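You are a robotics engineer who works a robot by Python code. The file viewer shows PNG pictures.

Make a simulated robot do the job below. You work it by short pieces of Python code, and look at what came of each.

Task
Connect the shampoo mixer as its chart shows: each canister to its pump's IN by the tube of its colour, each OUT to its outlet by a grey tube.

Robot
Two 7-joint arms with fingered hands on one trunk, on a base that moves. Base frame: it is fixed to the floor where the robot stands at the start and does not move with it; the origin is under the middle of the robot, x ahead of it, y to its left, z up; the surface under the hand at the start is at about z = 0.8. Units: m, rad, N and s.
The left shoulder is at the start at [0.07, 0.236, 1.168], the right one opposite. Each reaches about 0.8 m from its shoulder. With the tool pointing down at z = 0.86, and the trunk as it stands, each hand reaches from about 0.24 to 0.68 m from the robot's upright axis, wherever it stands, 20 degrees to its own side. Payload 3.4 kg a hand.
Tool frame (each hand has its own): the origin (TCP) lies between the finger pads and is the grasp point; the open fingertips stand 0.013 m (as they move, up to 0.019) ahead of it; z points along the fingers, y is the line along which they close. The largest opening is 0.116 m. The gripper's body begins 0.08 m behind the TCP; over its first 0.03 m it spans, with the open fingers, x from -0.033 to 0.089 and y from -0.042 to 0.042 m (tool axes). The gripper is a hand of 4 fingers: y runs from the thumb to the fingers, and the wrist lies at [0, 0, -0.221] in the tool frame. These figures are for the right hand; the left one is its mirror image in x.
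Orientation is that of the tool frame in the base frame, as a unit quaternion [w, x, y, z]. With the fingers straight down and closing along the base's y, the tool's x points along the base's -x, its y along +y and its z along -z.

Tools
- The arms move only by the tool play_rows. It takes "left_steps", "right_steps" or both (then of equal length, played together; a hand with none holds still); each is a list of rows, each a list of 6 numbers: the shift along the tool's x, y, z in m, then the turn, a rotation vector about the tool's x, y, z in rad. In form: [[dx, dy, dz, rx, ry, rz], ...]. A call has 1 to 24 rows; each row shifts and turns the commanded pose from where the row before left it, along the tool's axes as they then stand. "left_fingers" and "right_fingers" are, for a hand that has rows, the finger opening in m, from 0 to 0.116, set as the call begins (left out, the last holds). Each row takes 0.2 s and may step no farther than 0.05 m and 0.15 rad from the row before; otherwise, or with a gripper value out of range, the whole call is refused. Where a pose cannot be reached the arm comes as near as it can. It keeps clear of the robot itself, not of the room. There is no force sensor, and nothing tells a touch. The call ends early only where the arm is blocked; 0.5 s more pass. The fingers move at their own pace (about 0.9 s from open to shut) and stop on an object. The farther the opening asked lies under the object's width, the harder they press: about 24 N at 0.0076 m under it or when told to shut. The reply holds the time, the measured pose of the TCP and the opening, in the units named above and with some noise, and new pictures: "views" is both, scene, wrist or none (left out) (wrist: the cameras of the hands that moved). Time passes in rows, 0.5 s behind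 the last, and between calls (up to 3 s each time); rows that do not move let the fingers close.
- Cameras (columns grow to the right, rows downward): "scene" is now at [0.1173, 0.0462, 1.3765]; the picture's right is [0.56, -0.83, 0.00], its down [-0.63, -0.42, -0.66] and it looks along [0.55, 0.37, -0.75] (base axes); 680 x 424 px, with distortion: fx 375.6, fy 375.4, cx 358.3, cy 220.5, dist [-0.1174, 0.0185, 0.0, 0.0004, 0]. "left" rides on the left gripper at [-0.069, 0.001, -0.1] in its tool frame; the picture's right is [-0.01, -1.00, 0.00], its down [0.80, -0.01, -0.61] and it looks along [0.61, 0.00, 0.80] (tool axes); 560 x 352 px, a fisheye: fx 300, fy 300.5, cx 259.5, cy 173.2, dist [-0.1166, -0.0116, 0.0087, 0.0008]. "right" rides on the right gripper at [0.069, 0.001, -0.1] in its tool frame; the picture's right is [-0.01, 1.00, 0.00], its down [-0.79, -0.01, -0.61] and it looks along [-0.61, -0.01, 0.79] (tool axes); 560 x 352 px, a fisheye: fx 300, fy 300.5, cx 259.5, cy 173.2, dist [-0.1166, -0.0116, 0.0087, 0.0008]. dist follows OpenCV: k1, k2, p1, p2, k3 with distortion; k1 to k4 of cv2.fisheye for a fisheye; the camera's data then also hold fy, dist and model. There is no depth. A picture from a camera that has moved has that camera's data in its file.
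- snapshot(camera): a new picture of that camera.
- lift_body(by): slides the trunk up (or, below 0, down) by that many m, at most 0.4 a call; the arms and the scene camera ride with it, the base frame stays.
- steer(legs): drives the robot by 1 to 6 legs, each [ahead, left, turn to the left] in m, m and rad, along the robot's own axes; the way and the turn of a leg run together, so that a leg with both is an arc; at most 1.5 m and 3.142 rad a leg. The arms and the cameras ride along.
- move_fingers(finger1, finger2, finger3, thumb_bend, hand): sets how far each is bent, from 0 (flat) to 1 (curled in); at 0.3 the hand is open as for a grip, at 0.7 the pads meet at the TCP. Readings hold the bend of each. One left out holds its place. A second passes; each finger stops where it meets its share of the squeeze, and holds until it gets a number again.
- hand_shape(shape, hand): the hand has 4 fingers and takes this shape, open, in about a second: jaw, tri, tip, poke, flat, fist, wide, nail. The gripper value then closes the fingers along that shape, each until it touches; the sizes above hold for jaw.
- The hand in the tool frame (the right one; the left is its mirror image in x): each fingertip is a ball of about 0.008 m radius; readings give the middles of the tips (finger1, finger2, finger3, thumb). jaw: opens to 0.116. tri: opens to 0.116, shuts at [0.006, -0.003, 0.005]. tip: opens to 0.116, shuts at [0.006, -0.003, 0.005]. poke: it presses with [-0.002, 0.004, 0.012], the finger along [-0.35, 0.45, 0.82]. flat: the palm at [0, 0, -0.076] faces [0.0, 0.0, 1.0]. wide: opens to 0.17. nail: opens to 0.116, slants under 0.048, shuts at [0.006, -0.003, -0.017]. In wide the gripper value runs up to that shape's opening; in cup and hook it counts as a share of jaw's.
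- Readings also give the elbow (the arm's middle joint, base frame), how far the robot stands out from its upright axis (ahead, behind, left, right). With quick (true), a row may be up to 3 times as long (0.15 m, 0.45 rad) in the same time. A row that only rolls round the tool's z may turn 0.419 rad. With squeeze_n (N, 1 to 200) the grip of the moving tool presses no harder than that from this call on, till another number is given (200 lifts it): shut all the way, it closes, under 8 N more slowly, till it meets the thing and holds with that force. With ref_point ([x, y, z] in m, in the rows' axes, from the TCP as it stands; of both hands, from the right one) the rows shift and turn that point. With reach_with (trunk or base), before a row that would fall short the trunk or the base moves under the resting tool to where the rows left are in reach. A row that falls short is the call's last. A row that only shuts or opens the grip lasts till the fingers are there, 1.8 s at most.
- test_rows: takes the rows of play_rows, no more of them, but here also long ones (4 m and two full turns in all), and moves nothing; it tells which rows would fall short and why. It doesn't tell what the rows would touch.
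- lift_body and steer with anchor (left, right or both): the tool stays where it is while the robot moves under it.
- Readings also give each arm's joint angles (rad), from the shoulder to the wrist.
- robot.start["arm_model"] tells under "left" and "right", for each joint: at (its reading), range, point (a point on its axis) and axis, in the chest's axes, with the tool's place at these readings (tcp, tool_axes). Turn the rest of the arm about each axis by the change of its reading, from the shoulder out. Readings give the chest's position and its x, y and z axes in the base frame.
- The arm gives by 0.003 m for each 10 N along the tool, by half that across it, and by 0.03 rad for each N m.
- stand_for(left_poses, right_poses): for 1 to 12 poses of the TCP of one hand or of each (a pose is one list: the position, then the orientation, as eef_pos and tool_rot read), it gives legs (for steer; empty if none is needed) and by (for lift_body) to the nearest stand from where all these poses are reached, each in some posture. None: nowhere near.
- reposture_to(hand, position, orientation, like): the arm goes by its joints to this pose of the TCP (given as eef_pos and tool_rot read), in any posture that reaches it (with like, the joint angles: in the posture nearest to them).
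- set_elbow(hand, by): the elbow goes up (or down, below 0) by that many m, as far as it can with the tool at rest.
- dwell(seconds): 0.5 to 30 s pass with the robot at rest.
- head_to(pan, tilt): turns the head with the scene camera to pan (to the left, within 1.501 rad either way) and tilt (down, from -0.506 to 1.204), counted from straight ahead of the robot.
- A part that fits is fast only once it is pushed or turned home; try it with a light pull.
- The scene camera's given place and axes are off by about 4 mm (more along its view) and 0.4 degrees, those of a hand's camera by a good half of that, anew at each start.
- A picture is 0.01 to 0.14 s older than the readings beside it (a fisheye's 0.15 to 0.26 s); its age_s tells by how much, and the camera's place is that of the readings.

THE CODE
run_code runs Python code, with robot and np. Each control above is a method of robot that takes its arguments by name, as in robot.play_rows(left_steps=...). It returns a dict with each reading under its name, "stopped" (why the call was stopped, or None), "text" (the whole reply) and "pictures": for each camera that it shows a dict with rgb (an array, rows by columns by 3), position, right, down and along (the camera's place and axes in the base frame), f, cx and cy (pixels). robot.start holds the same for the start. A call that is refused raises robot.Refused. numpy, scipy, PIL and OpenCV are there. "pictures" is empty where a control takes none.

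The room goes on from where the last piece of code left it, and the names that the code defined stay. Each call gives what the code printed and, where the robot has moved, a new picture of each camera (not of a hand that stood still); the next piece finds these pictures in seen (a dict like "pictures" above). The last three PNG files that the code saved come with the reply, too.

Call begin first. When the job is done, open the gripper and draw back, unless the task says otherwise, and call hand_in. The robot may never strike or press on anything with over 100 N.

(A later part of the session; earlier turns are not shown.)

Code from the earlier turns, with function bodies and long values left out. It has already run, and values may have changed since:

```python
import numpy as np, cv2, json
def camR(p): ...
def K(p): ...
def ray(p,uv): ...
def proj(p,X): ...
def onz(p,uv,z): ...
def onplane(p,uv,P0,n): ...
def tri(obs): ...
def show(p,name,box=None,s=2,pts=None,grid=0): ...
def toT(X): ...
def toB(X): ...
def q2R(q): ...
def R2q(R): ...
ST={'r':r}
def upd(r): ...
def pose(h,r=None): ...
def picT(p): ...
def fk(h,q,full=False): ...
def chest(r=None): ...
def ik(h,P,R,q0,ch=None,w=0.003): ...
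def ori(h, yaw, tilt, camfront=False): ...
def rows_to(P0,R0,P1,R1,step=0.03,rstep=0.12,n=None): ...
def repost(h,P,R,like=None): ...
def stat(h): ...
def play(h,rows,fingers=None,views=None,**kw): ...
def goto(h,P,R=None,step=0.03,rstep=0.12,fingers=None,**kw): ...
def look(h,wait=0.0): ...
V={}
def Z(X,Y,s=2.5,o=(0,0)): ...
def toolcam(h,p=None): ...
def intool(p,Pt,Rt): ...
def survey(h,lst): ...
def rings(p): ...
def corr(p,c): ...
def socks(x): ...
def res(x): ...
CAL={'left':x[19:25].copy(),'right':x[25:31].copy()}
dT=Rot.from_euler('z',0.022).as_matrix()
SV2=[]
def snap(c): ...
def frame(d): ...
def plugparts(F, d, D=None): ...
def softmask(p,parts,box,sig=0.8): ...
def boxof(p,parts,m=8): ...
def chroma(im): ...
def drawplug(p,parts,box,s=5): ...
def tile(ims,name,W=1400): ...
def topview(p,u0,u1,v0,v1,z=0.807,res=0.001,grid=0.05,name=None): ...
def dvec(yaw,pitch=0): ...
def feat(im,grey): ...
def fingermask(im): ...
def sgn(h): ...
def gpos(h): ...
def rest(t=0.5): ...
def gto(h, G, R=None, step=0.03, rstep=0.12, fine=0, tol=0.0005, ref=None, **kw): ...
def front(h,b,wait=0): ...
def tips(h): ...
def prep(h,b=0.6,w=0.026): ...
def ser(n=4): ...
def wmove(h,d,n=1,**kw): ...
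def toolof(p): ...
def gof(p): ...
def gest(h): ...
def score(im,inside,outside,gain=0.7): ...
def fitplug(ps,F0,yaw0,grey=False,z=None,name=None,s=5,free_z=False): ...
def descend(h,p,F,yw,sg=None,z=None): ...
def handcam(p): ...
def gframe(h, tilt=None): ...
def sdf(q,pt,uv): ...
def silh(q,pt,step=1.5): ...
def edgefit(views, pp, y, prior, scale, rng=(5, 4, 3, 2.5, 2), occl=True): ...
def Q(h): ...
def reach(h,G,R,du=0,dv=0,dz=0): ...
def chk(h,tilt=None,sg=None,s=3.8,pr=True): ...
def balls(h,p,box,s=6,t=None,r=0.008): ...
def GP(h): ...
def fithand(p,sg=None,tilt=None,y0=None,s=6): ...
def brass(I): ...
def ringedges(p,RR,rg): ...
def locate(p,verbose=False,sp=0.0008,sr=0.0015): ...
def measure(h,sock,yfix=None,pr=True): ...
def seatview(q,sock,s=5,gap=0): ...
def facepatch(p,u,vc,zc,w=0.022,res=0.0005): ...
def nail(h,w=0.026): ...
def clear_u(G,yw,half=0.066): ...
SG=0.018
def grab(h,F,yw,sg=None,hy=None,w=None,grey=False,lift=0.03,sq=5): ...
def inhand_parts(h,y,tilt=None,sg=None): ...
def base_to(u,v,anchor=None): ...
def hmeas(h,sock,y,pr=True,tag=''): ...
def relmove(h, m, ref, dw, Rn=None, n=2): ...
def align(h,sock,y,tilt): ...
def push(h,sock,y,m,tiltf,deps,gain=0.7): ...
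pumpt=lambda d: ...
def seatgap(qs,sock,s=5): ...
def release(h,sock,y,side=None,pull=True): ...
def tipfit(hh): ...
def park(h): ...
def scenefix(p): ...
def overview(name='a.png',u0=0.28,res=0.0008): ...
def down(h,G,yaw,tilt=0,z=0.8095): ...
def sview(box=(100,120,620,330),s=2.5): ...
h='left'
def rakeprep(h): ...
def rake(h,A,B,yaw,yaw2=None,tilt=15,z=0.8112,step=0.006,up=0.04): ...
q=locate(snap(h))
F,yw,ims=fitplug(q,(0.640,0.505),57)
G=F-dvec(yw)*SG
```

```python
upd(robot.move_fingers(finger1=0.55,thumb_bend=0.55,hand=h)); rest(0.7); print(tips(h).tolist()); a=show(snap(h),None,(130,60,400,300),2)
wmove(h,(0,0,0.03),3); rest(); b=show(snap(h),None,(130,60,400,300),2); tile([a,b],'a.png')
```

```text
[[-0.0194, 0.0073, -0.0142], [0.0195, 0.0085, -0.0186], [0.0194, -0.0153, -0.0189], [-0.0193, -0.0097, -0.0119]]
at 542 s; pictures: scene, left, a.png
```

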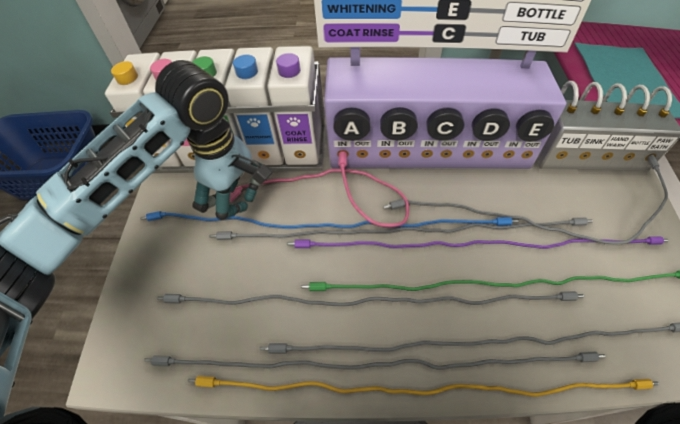

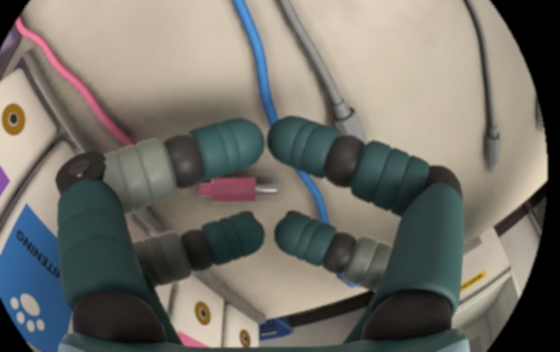

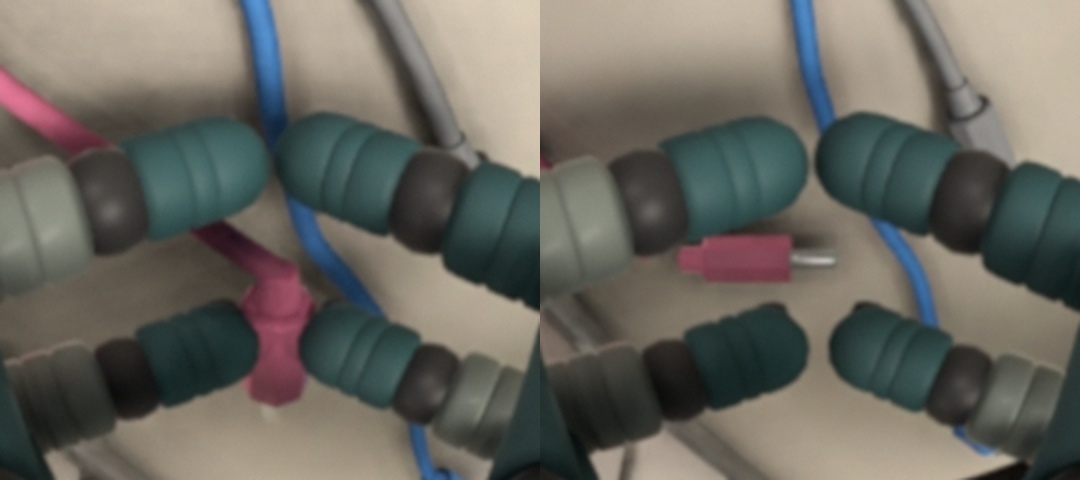

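```python
gto(h,(0.60,0.51,0.90),ori(h,10,10)); rakeprep(h); GZ=0.005
gto(h,(0.685,0.515,0.875),ori(h,0,10)); rest()
q=locate(snap(h),True); topview(q,0.56,0.74,0.40,0.66,res=0.0003,grid=0.02,name='a.png');
```

```text
[[-0.0187, 0.0189, -0.0174], [0.0191, 0.0069, -0.0025], [0.0198, -0.0074, -0.0033], [-0.0192, -0.0188, -0.0168]]
rings ['Ain', 'Aloe', 'Puppy', 'White'] 52 corr [-1.   0.3  0.4 -0.2 -0.5 -0.3] rms 0.29
at 556 s; pictures: scene, left, a.png
```

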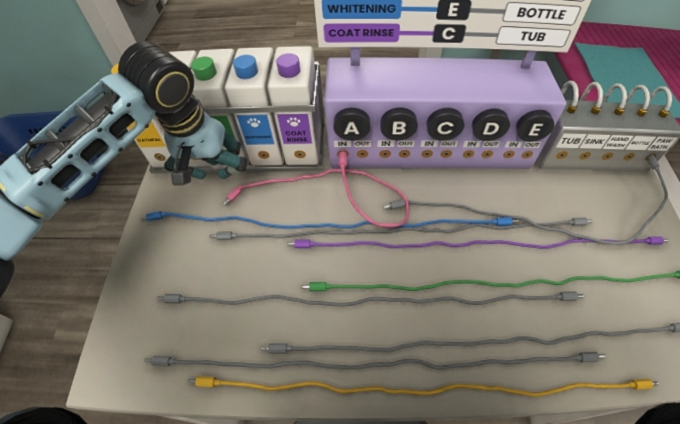

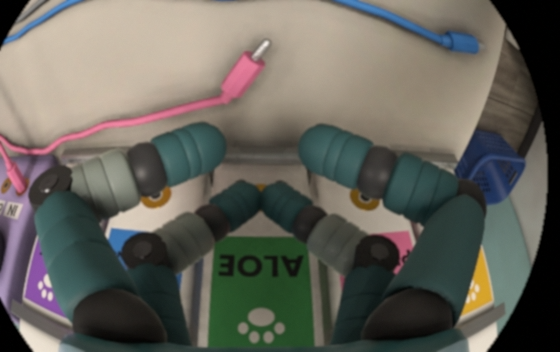

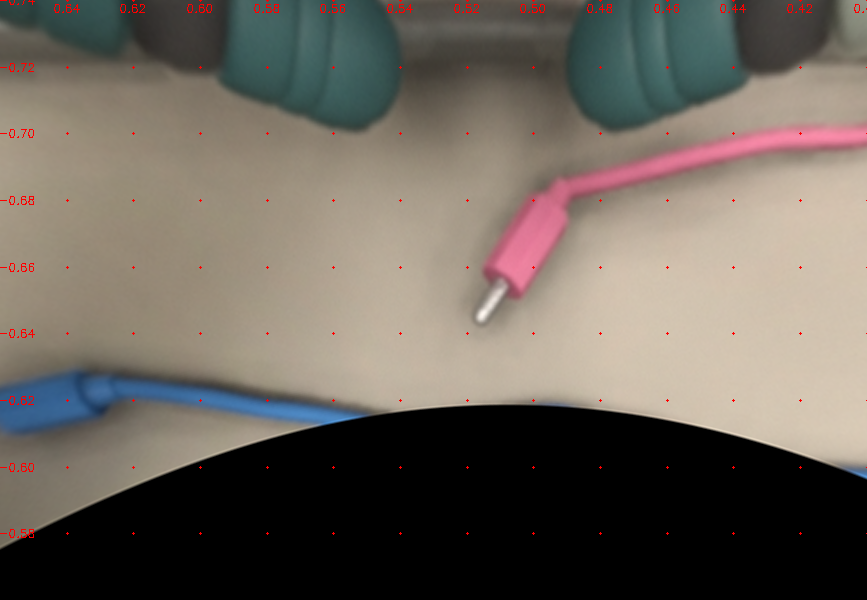

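```python
front(h,0.62,1.5); front(h,0.68,1.0); print(tips(h).tolist())
ims=rake(h,(0.7045,0.462),(0.645,0.462),5,-10,tilt=10,z=0.8105,up=0.06)
q=locate(snap(h)); ims.append(topview(q,0.57,0.72,0.38,0.58,res=0.0004,grid=0.02)); tile(ims,'a.png')
```

```text
[[-0.0187, 0.0189, -0.0174], [0.0189, 0.011, 0.0044], [0.0185, -0.0109, 0.0049], [-0.0192, -0.0188, -0.0168]]
down [0.7052 0.4628 0.8106]
end [0.6439 0.4626 0.8095]
at 570 s; pictures: scene, left, a.png
```

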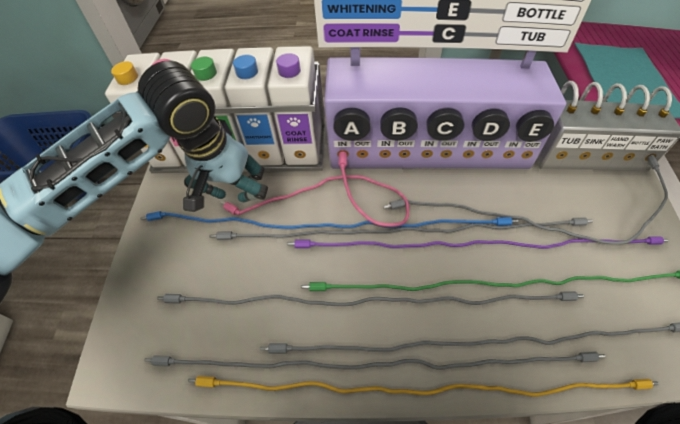

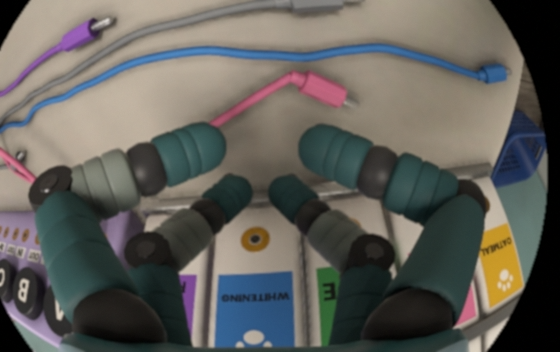

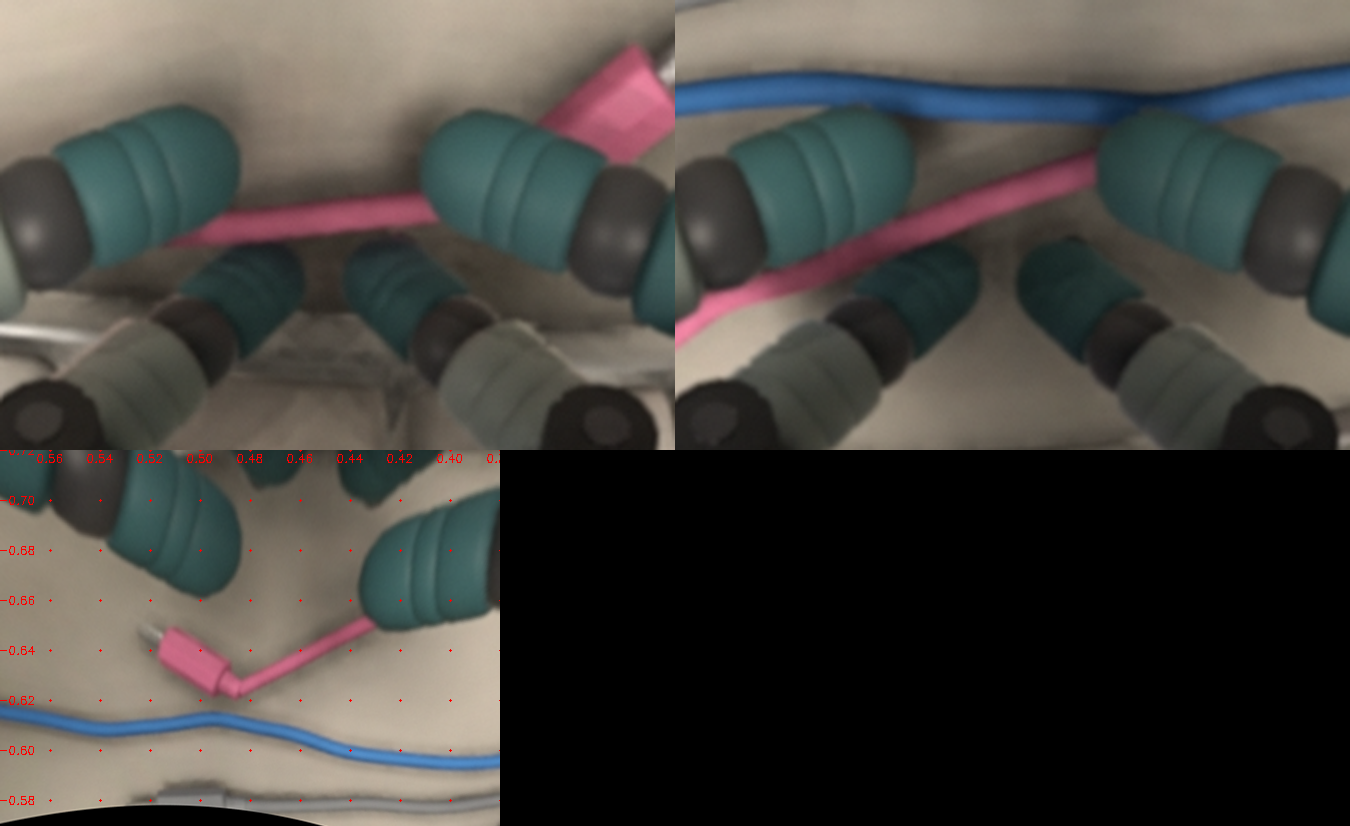

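```python
ims=rake(h,(0.628,0.555),(0.590,0.555),0,tilt=8,z=0.8102,up=0.025)
ims=rake(h,(0.620,0.452),(0.590,0.458),15,tilt=8,z=0.8102,up=0.04)
gto(h,(0.65,0.49,0.885),ori(h,0,5)); rest()
q=locate(snap(h)); topview(q,0.55,0.70,0.38,0.62,res=0.0004,grid=0.02,name='a.png');
```

```text
down [0.628  0.5553 0.8096]
end [0.589  0.5566 0.8102]
down [0.6186 0.4528 0.8104]
end [0.5879 0.4591 0.8098]
at 591 s; pictures: scene, left, a.png
```

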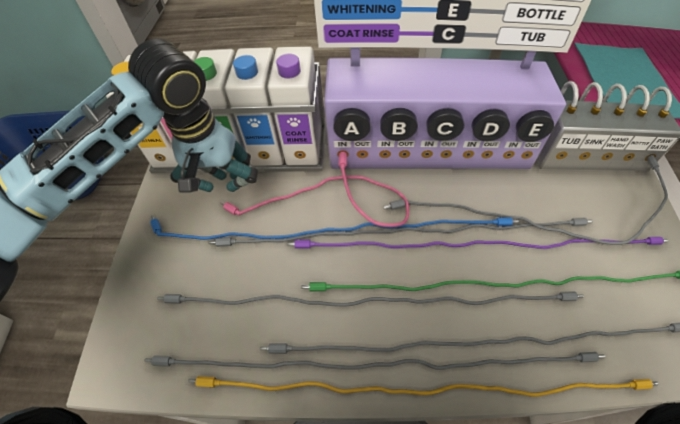

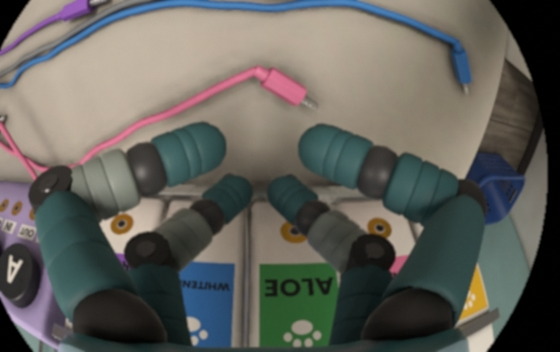

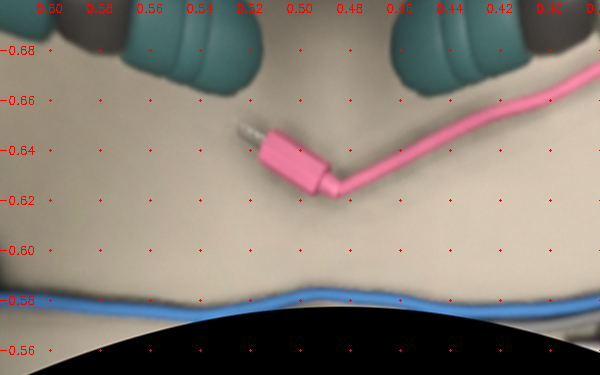

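```python
def grab(h,F,yw,sg=None,hy=None,w=None,grey=False,lift=0.03,sq=5,zt=0.8092):
    sg=sg or SG; hy=yw if hy is None else hy
    G=F-dvec(yw)*sg
    if w: play(h,[[0]*6],fingers=w); rest(0.5)
    gto(h,(G[0],G[1],0.83),ori(h,hy,0)); rest()
    p=snap(h); F,yw,ims=fitplug(p,F[:2],yw,grey=grey,s=3); G=F-dvec(yw)*sg; g=gof(p); gz=(g[2]+gpos(h)[2])/2
    wmove(h,(G[0]-g[0],G[1]-g[1],0.815-gz),3); rest(); g,p=gest(h)
    F2,yw2,im2=fitplug(p,F[:2],yw,grey=grey,s=3); G=F2-dvec(yw2)*sg; e=G-gof(p)
    if np.hypot(e[0],e[1])>0.004: print('large last correction',e); e[:2]=0
    wmove(h,(e[0],e[1],zt-0.0003-g[2]),2); rest(); g,p=gest(h)
    for i in range(2):
        if g[2]<=zt+0.0005: break
        wmove(h,(0,0,max(zt-g[2],-0.0015)),1); rest(); g,p=gest(h)
    F3,yw3,im3=fitplug(p,F2[:2],yw2,grey=grey,s=3); sgm=float((F3-gof(p))@dvec(yw3))
    print('down at',g,'plug',F3,round(yw3,1),'sg',round(sgm,4),'lat',round(float((F3-dvec(yw3)*sgm-gof(p))@dvec(yw3+90)),4))
    play(h,[[0]*6],fingers=0.0,squeeze_n=sq); rest(0.5)
    wmove(h,(0,0,0.016),2); 
    if lift>0.017: wmove(h,(0,0,lift-0.016),2)
    rest()
    ST['sg']=sgm; p,y,tipT,d,im=chk(h,0,sgm,s=3)
    tile(ims+im3+[im],'a.png'); return y
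F,yw,ims=fitplug(q,(0.644,0.513),57); print(F,yw)
gto(h,(0.60,0.49,0.89),ori(h,30,0)); nail(h,0.019); GZ=-0.0175
G=F-dvec(yw)*SG; print(clear_u(G,yw)); gto(h,(G[0],G[1],0.85),ori(h,yw,0))
y=grab(h,F,yw,lift=0.016)
```

```text
[0.6405 0.5132 0.8084] 60.31841358718814
0.7019254563970859
down at [0.6293 0.4964 0.8092] plug [0.6385 0.5129 0.8084] 58.5 sg 0.0191 lat 0.0003
t 606.0 plug [-0.3  0.2 -0.5] [-1.2  0.9] sep 26.7 tipz [-18.4 -18.4] tipy [ 13.2 -13.5]
at 606 s; pictures: scene, left, a.png
```

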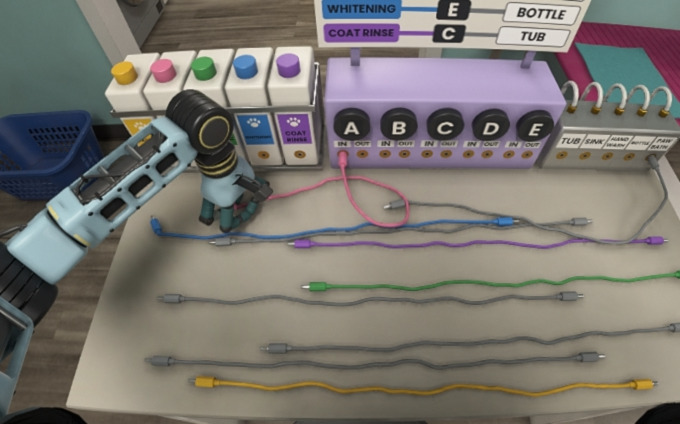

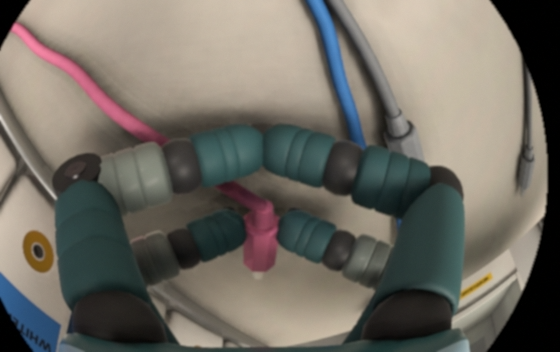

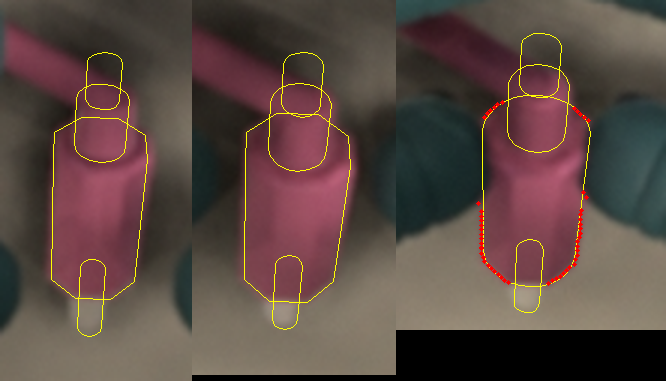

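```python
ims=[]
for G,yaw in (((0.61,0.58,0.86),80),((0.59,0.66,0.89),90),((0.575,0.72,0.93),90)):
    gto(h,G,ori(h,yaw,0),step=0.015); rest(1); ims.append(sview((60,110,520,260),1.5)); chk(h)
tile(ims,'a.png')
```

```text
t 609.0 plug [-0.3  0.3 -0. ] [-1.5 -1.5] sep 26.7 tipz [-18.4 -18.4] tipy [ 13.2 -13.5]
t 611.8 plug [-0.2  0.2 -0.1] [-0.3  0.1] sep 26.7 tipz [-18.4 -18.4] tipy [ 13.2 -13.5]
t 614.4 plug [-0.1  0.1 -0.1] [-0.4 -1.5] sep 26.7 tipz [-18.4 -18.4] tipy [ 13.2 -13.5]
at 614 s; pictures: scene, left, a.png
```

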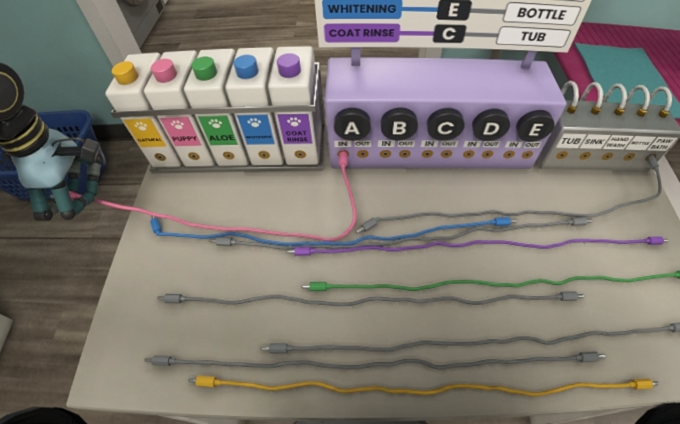

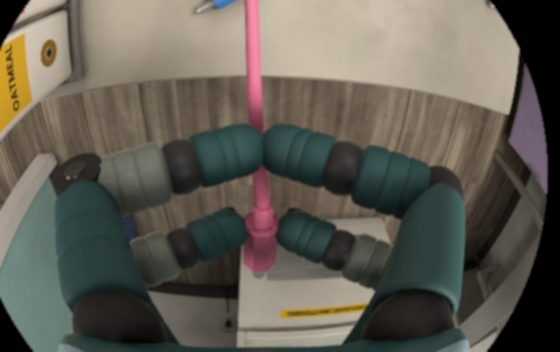

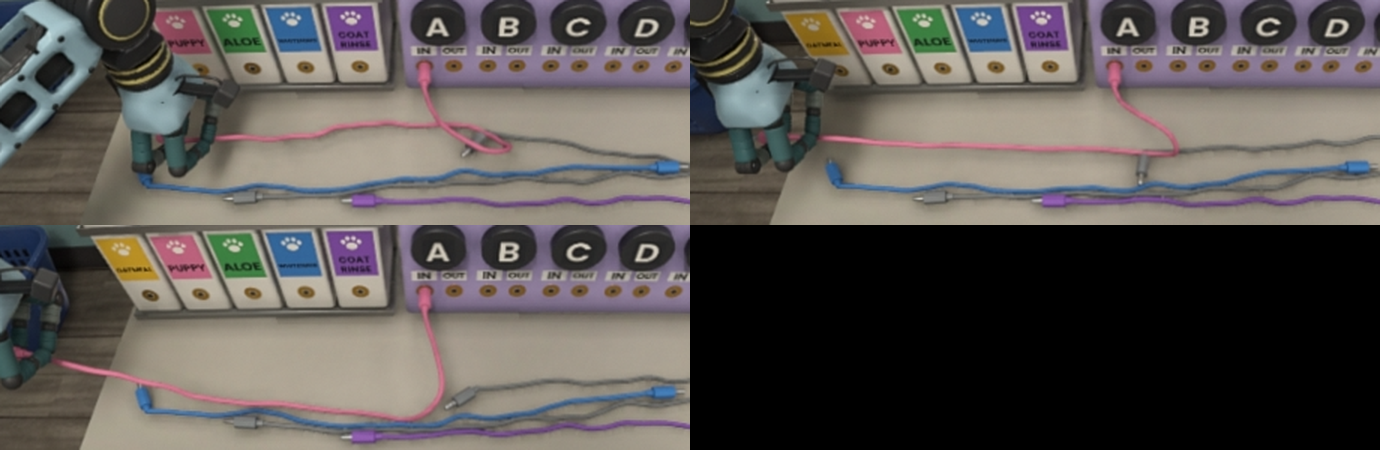

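```python
SGH={'left':ST['sg'],'right':0.018}
def use(hh):
    global h
    SGH[h]=ST['sg']; h=hh; ST['sg']=SGH[hh]
gto(h,(0.615,0.755,0.95),ori(h,90,0),step=0.015); chk(h)
use('right')
gto(h,(0.58,0.12,0.97),ori(h,30,5),step=0.045); gto(h,(0.60,0.245,0.885),ori(h,80,0),step=0.03); rest(); stat(h)
q=locate(snap(h),True); topview(q,0.55,0.70,0.14,0.36,res=0.0003,grid=0.02,name='a.png');
```

```text
t 615.7 plug [-0.2  0.3 -0.3] [-2.1  0.7] sep 26.7 tipz [-18.4 -18.4] tipy [ 13.2 -13.5]
right P [0.6023 0.2231 0.8668] z [-0.001   0.0017 -1.    ] x [-0.1699 -0.9855 -0.0015] w 0.0214 q [1.257, 0.389, -1.419, 1.581, 1.278, -1.599, -1.801] t 620.9
rings ['Bin', 'Bout', 'Cin', 'Cout'] 106 corr [-1.   0.6 -0.7  0.  -1.  -1.2] rms 0.18
at 621 s; pictures: scene, right, left, a.png
```

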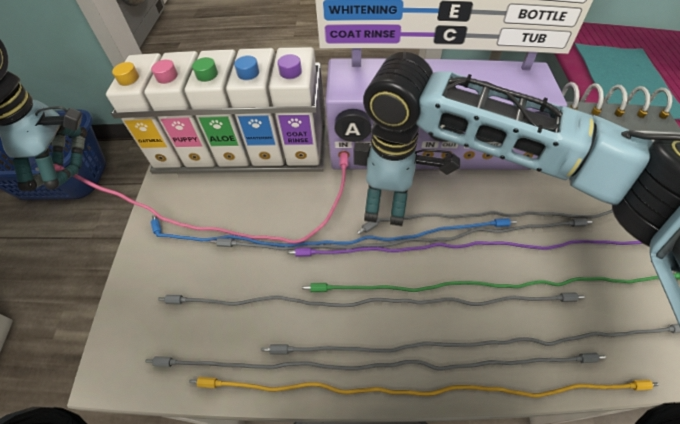

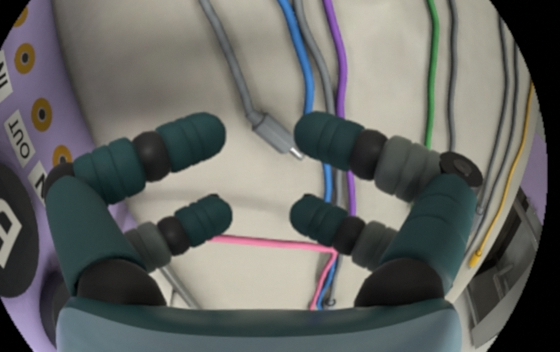

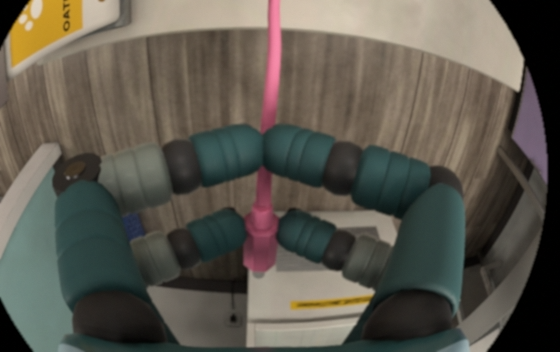

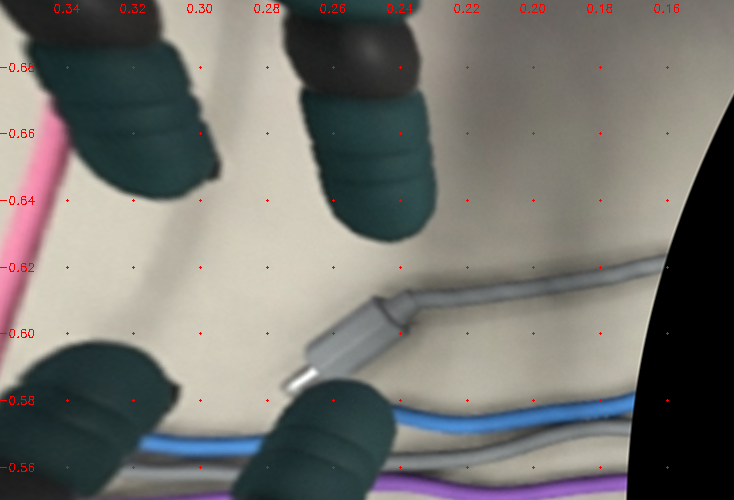

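```python
F,yw,ims=fitplug(q,(0.591,0.265),127,grey=True); print(F,yw)
G=F-dvec(yw)*SG; print(clear_u(G,113)); gto(h,(G[0],G[1],0.86),ori(h,113,0))
y=grab(h,F,yw,hy=114,grey=True,sg=0.0165,lift=0.016)
```

```text
[0.5906 0.2629 0.8084] 124.1136869728438
0.6892680752981492
down at [0.5973 0.2477 0.8097] plug [0.5874 0.2628 0.8084] 124.6 sg 0.0174 lat -0.0005
t 631.8 plug [-0.1  0.1 -0.5] [2.8 6.7] sep 19.2 tipz [-18.8 -18.3] tipy [ 9.8 -9.4]
at 633 s; pictures: scene, right, a.png
```

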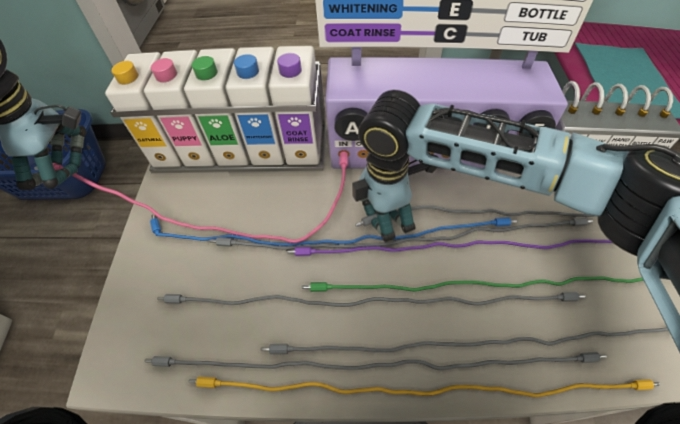

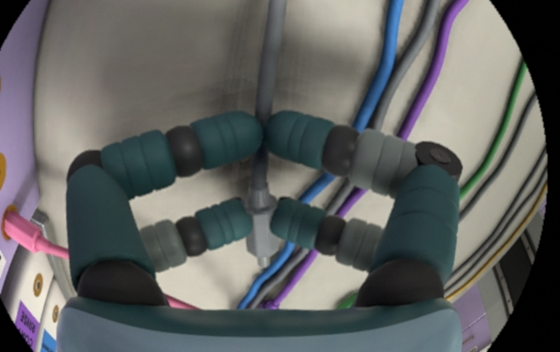

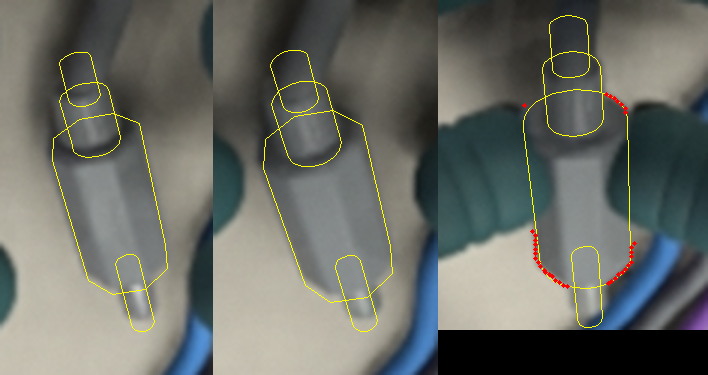

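```python
rest(1); p,y,tipT,d,im=chk(h,s=5); tile([im,show(p,None,(150,90,370,300),3)],'a.png'); print(tips(h).tolist(),gpos(h))
```

```text
t 633.8 plug [-0.2 -0.1 -2.8] [ 4.3 12.2] sep 19.2 tipz [-18.8 -18.3] tipy [ 9.8 -9.4]
[[0.0188, 0.0093, -0.0174], [-0.0191, 0.0098, -0.0188], [-0.0191, -0.0094, -0.0183], [0.0194, -0.007, -0.0172]] [0.5982 0.2466 0.8245]
at 634 s; pictures: scene, a.png
```

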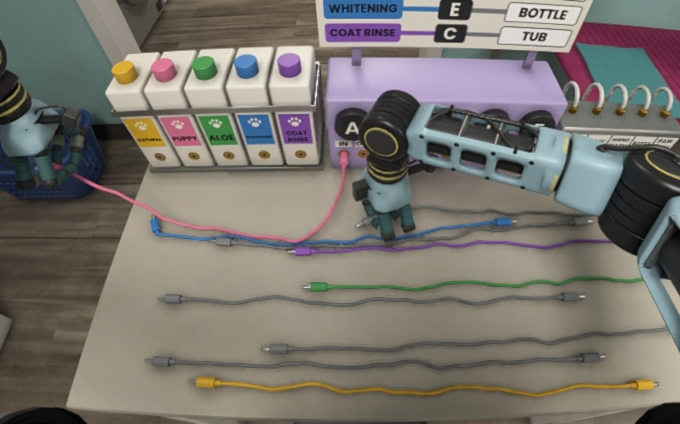

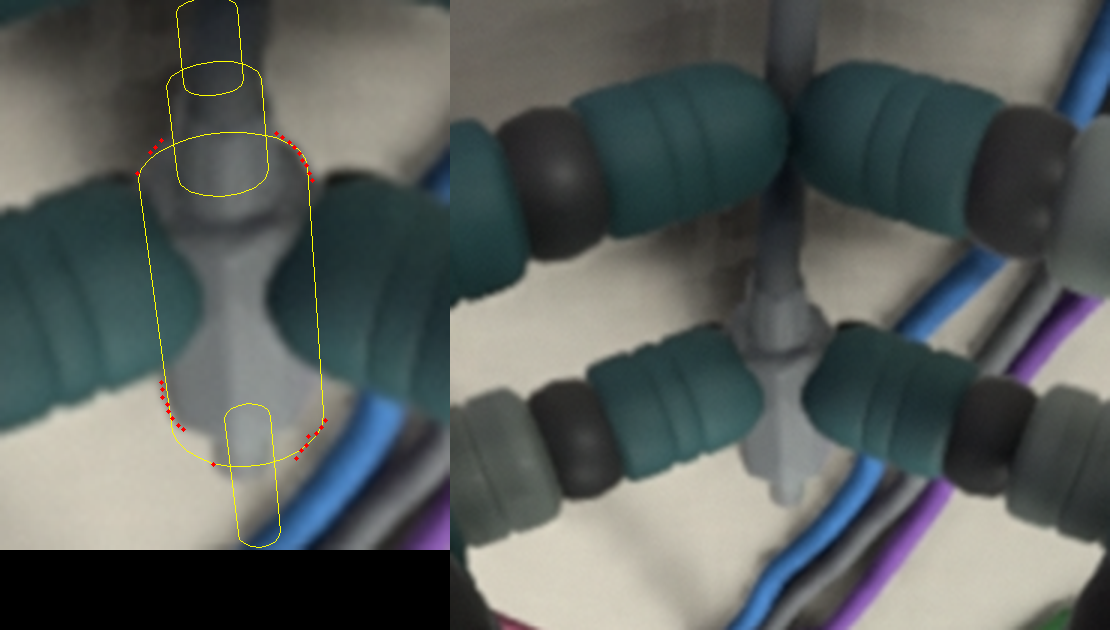

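```python
def setdown(h,z=0.815,w=0.021):
    g=gest(h)[0]; wmove(h,(0,0,z-g[2]),3); play(h,[[0]*6],fingers=w); rest(0.5); wmove(h,(0,0,0.018),2); rest()
wmove(h,(0.008,-0.006,0),2); setdown(h)
p=snap(h); g=gof(p); F,yw,ims=fitplug(p,(g+dvec(114)*0.02)[:2],114,grey=True); print(F,yw); tile(ims+[show(p,None,(150,60,370,300),2.5)],'a.png')
```

```text
[0.6016 0.2605 0.8084] 105.2491576321089
at 639 s; pictures: scene, right, a.png
```

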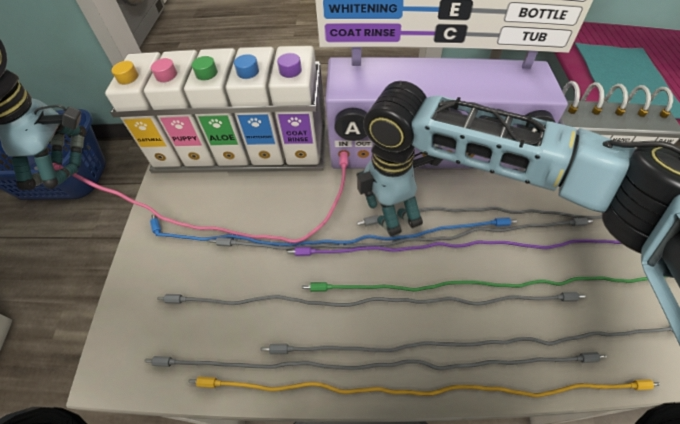

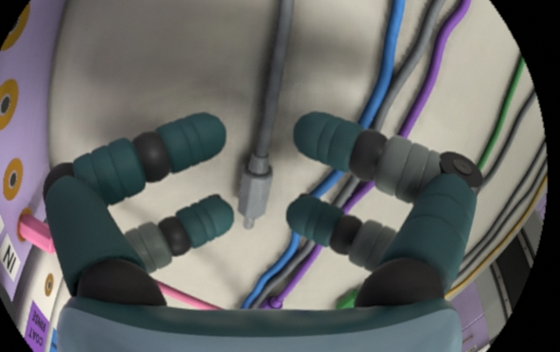

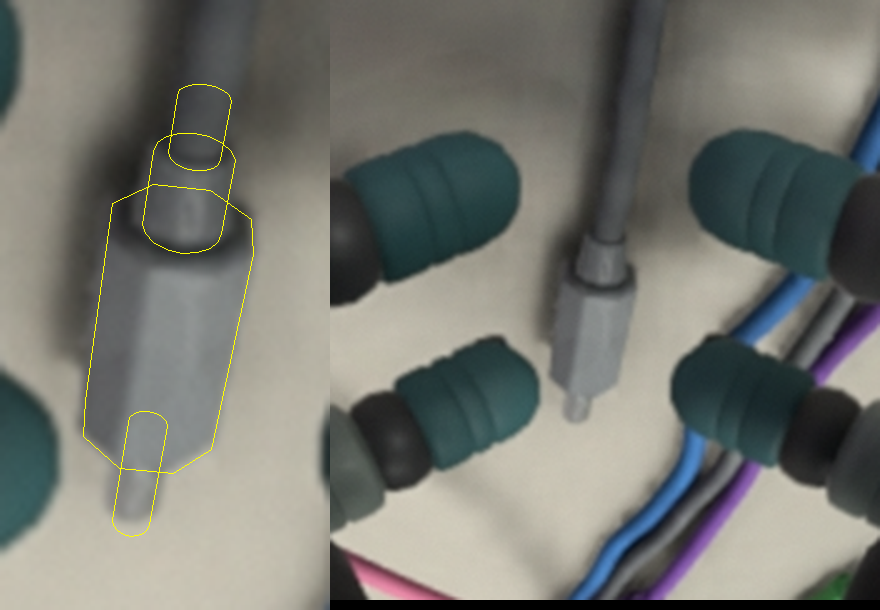

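```python
def grab(h,F,yw,sg=None,w=None,grey=False,sq=5,zt=0.8088):
    sg=sg or SG; G=F-dvec(yw)*sg
    if w: play(h,[[0]*6],fingers=w); rest(0.5)
    gto(h,(G[0],G[1],0.83),ori(h,yw,0)); rest()
    p=snap(h); F,yw,ims=fitplug(p,F[:2],yw,grey=grey,s=3); G=F-dvec(yw)*sg; g=gof(p); gz=(g[2]+gpos(h)[2])/2
    relmove(h,dict(R=toolof(p)[1]),GP(h),(G[0]-g[0],G[1]-g[1],0.815-gz),ori(h,yw,0),n=3); g,p=gest(h)
    F2,yw2,im2=fitplug(p,F[:2],yw,grey=grey,s=3); G=F2-dvec(yw2)*sg; e=G-gof(p)
    if np.hypot(e[0],e[1])>0.004: print('large last correction',e); e[:2]=0
    wmove(h,(e[0],e[1],zt-0.0003-g[2]),2); rest(); g,p=gest(h)
    for i in range(2):
        if g[2]<=zt+0.0006: break
        wmove(h,(0,0,max(zt-g[2],-0.0012)),1); rest(); g,p=gest(h)
    F3,yw3,im3=fitplug(p,F2[:2],yw2,grey=grey,s=3); sgm=float((F3-gof(p))@dvec(yw3)); R=toolof(p)[1]; f=R@gframe(h,0)[:,0]
    print('down at',g,'plug',F3,round(yw3,1),'hand yaw %.1f'%np.degrees(np.arctan2(f[1],f[0])),'sg',round(sgm,4),'lat',round(float((F3-dvec(yw3)*sgm-gof(p))@dvec(yw3+90)),4))
    play(h,[[0]*6],fingers=0.0,squeeze_n=sq); rest(0.5); t=tips(h); print('sep on table %.1f'%((t[1,1]-t[2,1])*1000)); c=show(snap(h),None,(215,165,305,275),3)
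    wmove(h,(0,0,0.016),2); rest(1.2)
    ST['sg']=sgm; p,y,tipT,d,im=chk(h,0,sgm,s=3)
    tile(im3+[c,im],'a.png'); return y
y=grab(h,F,yw,grey=True)
```

```text
down at [0.6063 0.2429 0.8089] plug [0.6027 0.2615 0.8084] 105.2 hand yaw 105.1 sg 0.0173 lat -0.0008
sep on table 25.7
t 646.3 plug [-0.1  0.   0.6] [-0.2 -1.3] sep 25.7 tipz [-18.2 -18.8] tipy [ 12.7 -13. ]
at 646 s; pictures: scene, right, a.png
```

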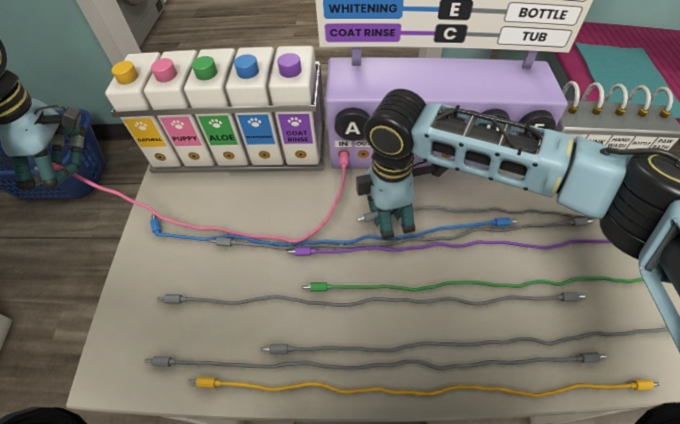

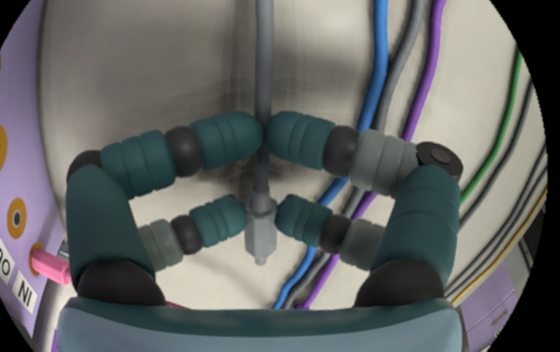

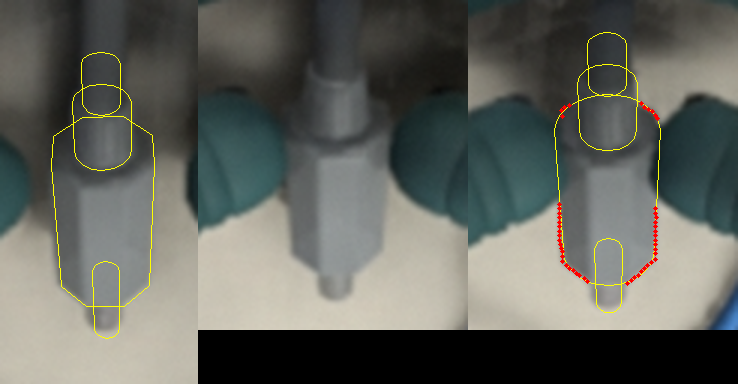

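```python
gto(h,(0.60,0.20,0.88),ori(h,90,0),step=0.02)
gto(h,(0.59,0.13,0.91),ori(h,30,0),step=0.02,rstep=0.1)
gto(h,(0.61,0.04,0.89),ori(h,0,0),step=0.02,rstep=0.1)
gto(h,(0.645,0.0283,0.85),ori(h,0,0),step=0.015); rest()
p,y,tipT,d,im=chk(h); tile([im],'a.png')
```

```text
t 654.1 plug [-0.1  0.   0.7] [ 0.  -3.3] sep 25.7 tipz [-18.2 -18.8] tipy [ 12.7 -13. ]
at 654 s; pictures: scene, right, a.png
```

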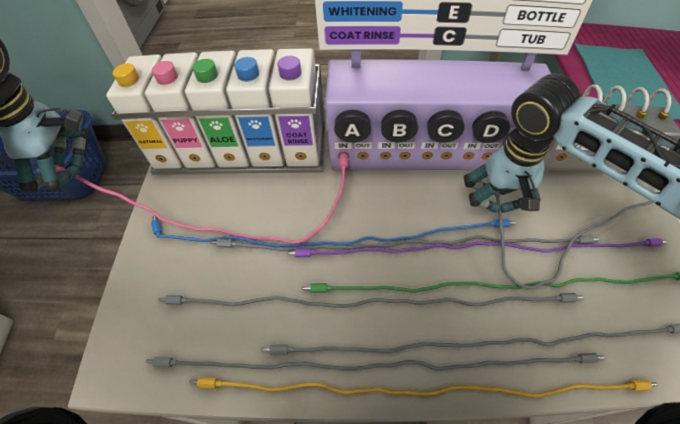

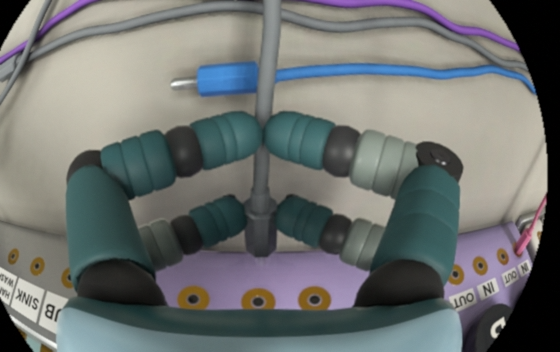

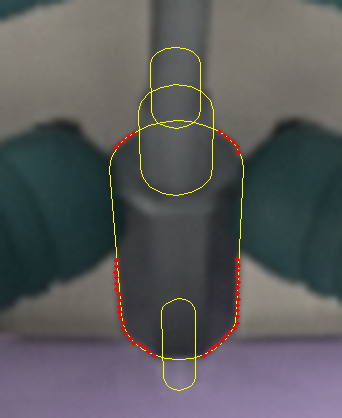

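```python
m,ims=align(h,'Dout',y,6)
m,im2=push(h,'Dout',y,m,pumpt,(0.001,0.004,0.007,0.0095)); tile(ims[-1:]+im2,'a.png')
```

```text
a0 depth -11.1 tip [ 0.8 -0.3] C [ 0.7 -1.8] tilt 6.0 edges 258 sep 25.7 vis-pic [-0.   0.3 -0.8]
a1 depth -4.4 tip [-0.2  0.5] C [-0.3 -1. ] tilt 5.9 edges 239 sep 25.7 vis-pic [ 0.1 -0.4 -0.9]
p1 depth 0.1 tip [-0.5  0.2] C [-0.3 -1.3] tilt 6.0 edges 204 sep 25.7 vis-pic [-0.3  0.4  0.9]
p4 depth 2.3 tip [-1.6 -0. ] C [-1.5 -1.5] tilt 6.0 edges 204 sep 25.7 vis-pic [0.9 0.4 0.3]
p7 depth 5.5 tip [-1.1  2.8] C [-1.2 -0.2] tilt 8.7 edges 187 sep 24.7 vis-pic [-0.7  0.4 -0.4]
p10 depth 8.1 tip [0.  4.6] C [-0.  -0.1] tilt 11.8 edges 181 sep 24.7 vis-pic [ 0.5 -0.2 -1.1]
at 663 s; pictures: scene, right, a.png
```

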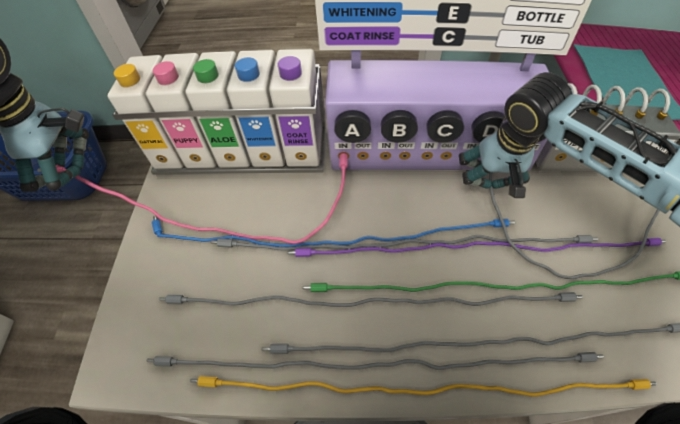

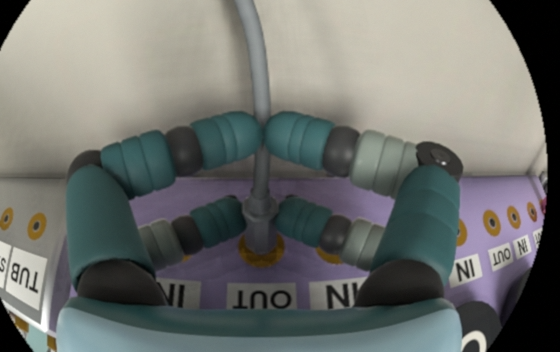

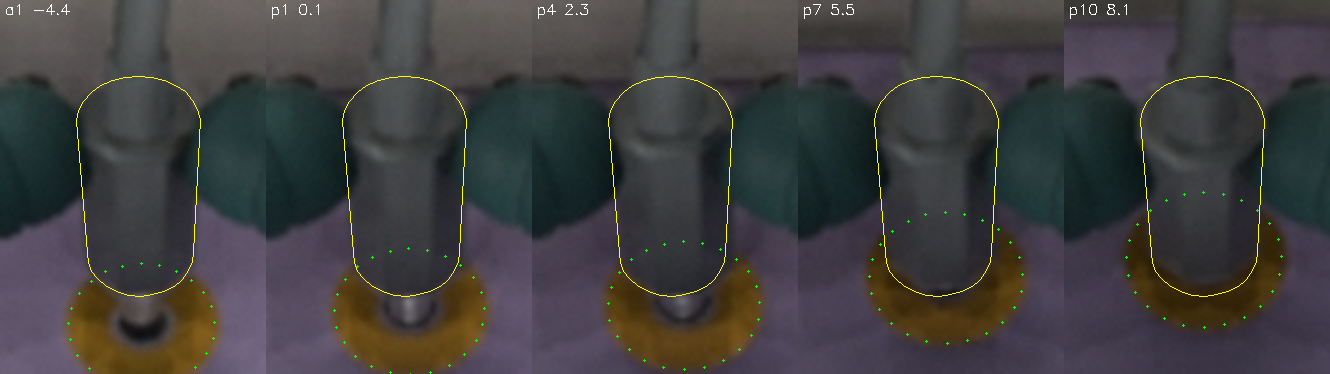

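```python
def home(h,sock,y,m,tiltf,goal=0.017):
    ims=[]
    for d in (0.012,0.0145,0.0168,0.0178,0.0185):
        m,im=push(h,sock,y,m,tiltf,(d,)); ims+=im
        if m['dep']>=goal: break
    return m,ims
pumpt=lambda d: min(20,max(6,1100*d+1))
m,ims=home(h,'Dout',y,m,pumpt)
yy,im2=release(h,'Dout',y,side=-30); tile(ims[-2:]+im2,'a.png')
```

```text
p12 depth 13.1 tip [-0.7  5.9] C [-0.8  0.1] tilt 13.8 edges 168 sep 24.7 vis-pic [ 1.3 -0.2  0.8]
p14 depth 15.0 tip [-0.4  7.8] C [-0.3  0.3] tilt 17.0 edges 170 sep 24.7 vis-pic [ 1.6 -0.9 -0.2]
p17 depth 15.6 tip [-0.2  8.7] C [-0.3 -0.2] tilt 19.6 edges 169 sep 24.7 vis-pic [ 0.3 -0.2  0.5]
p18 depth 17.5 tip [-0.5  8.6] C [-0.4 -0.5] tilt 20.1 edges 175 sep 24.7 vis-pic [ 0.2 -0.2  0.5]
pull depth 16.4 tip [-0.1  8.6] C [ 0.  -0.5] tilt 20.0 edges 182 sep 24.7 vis-pic [ 0.3  0.5 -0.5]
hand came back 1.1 of 5 mm
Dout gap mm -0.5 yaw,pitch [-1.9  3.1] edges [55, 56]
at 678 s; pictures: scene, right, a.png
```

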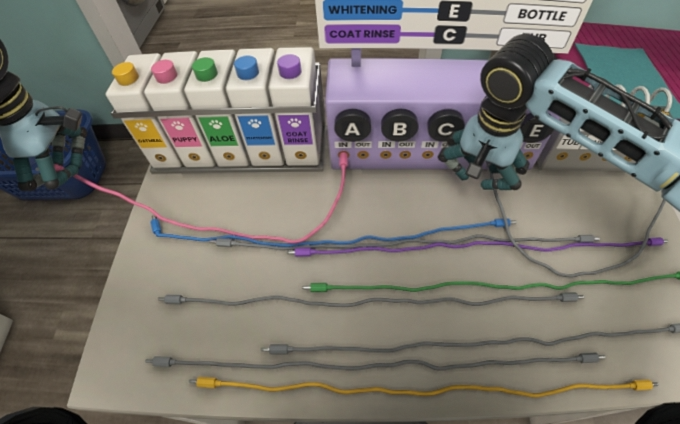

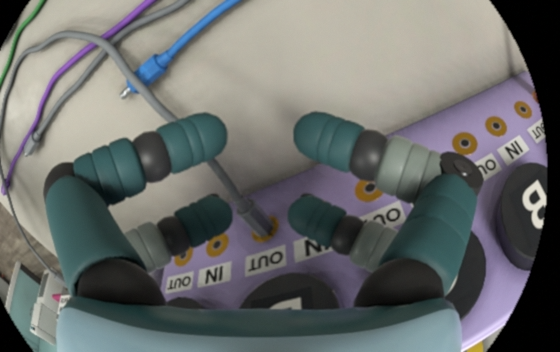

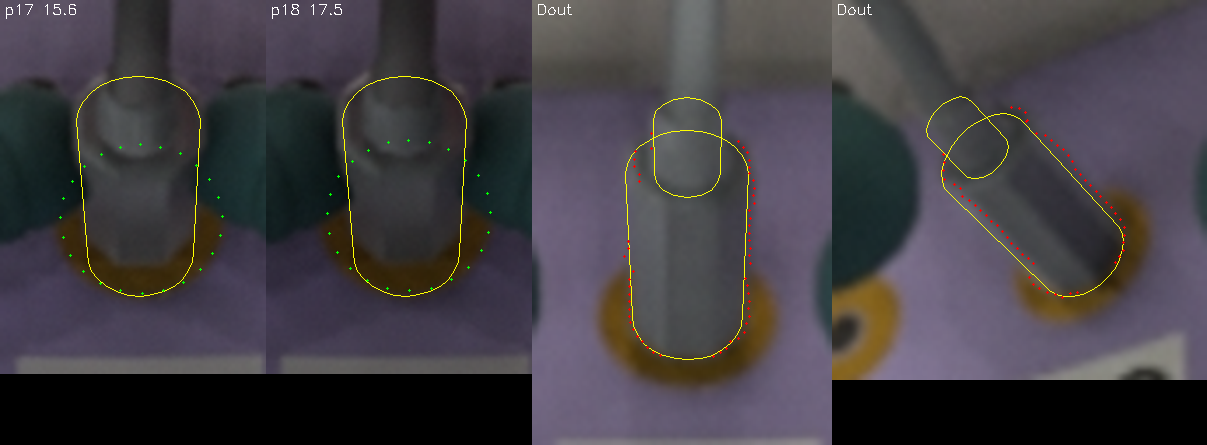

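```python
gto(h,(0.60,0.03,0.96),ori(h,0,5),step=0.04); gto(h,(0.52,0.12,1.0),ori(h,-90,0),step=0.04)
upd(robot.head_to(pan=-0.3,tilt=0.6)); rest(); sc=snap('scene'); P,R=pose(h)
xs=np.arange(0.12,-0.10,-0.0005); zs=np.arange(-0.27,0.03,0.0005); XX,ZZ=np.meshgrid(xs,zs)
uv=proj(sc,P+np.c_[XX.ravel(),0*XX.ravel(),ZZ.ravel()]@R.T).astype(np.float32)
a=cv2.remap(sc['rgb'],uv[:,0].reshape(XX.shape),uv[:,1].reshape(XX.shape),cv2.INTER_CUBIC)
for x_ in (-0.06,-0.033,0,0.033): cv2.line(a,(int((0.12-x_)/.0005),0),(int((0.12-x_)/.0005),599),(255,0,0),1)
for z_ in (-0.2,-0.15,-0.123,-0.08,0): cv2.line(a,(0,int((z_+.27)/.0005)),(20,int((z_+.27)/.0005)),(255,0,0),1); cv2.putText(a,str(z_),(22,int((z_+.27)/.0005)),0,.4,(255,0,0))
def elev(p,u,v0,v1,z0,z1,res=0.0005):
    VV,ZZ=np.meshgrid(np.arange(v1,v0,-res),np.arange(z1,z0,-res)); uv=proj(p,np.c_[np.full(VV.size,u),VV.ravel(),ZZ.ravel()]).astype(np.float32)
    return cv2.remap(p['rgb'],uv[:,0].reshape(VV.shape),uv[:,1].reshape(VV.shape),cv2.INTER_LINEAR)
l1=corr(V['l1'],CAL['left'])
for k in ('position','right','down','along'): l1[k]=dT@l1[k]
tile([a,elev(SV2[1],0.722,0.48,0.6,0.78,1.02),elev(SV2[2],0.722,0.48,0.6,0.78,1.02),elev(l1,0.722,0.48,0.6,0.78,1.02)],'a.png')
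upd(robot.head_to(pan=0.0,tilt=1.0)); gto(h,(0.52,-0.05,1.0),ori(h,0,5),step=0.04)
```

```text
at 689 s; pictures: scene, right, a.png
```

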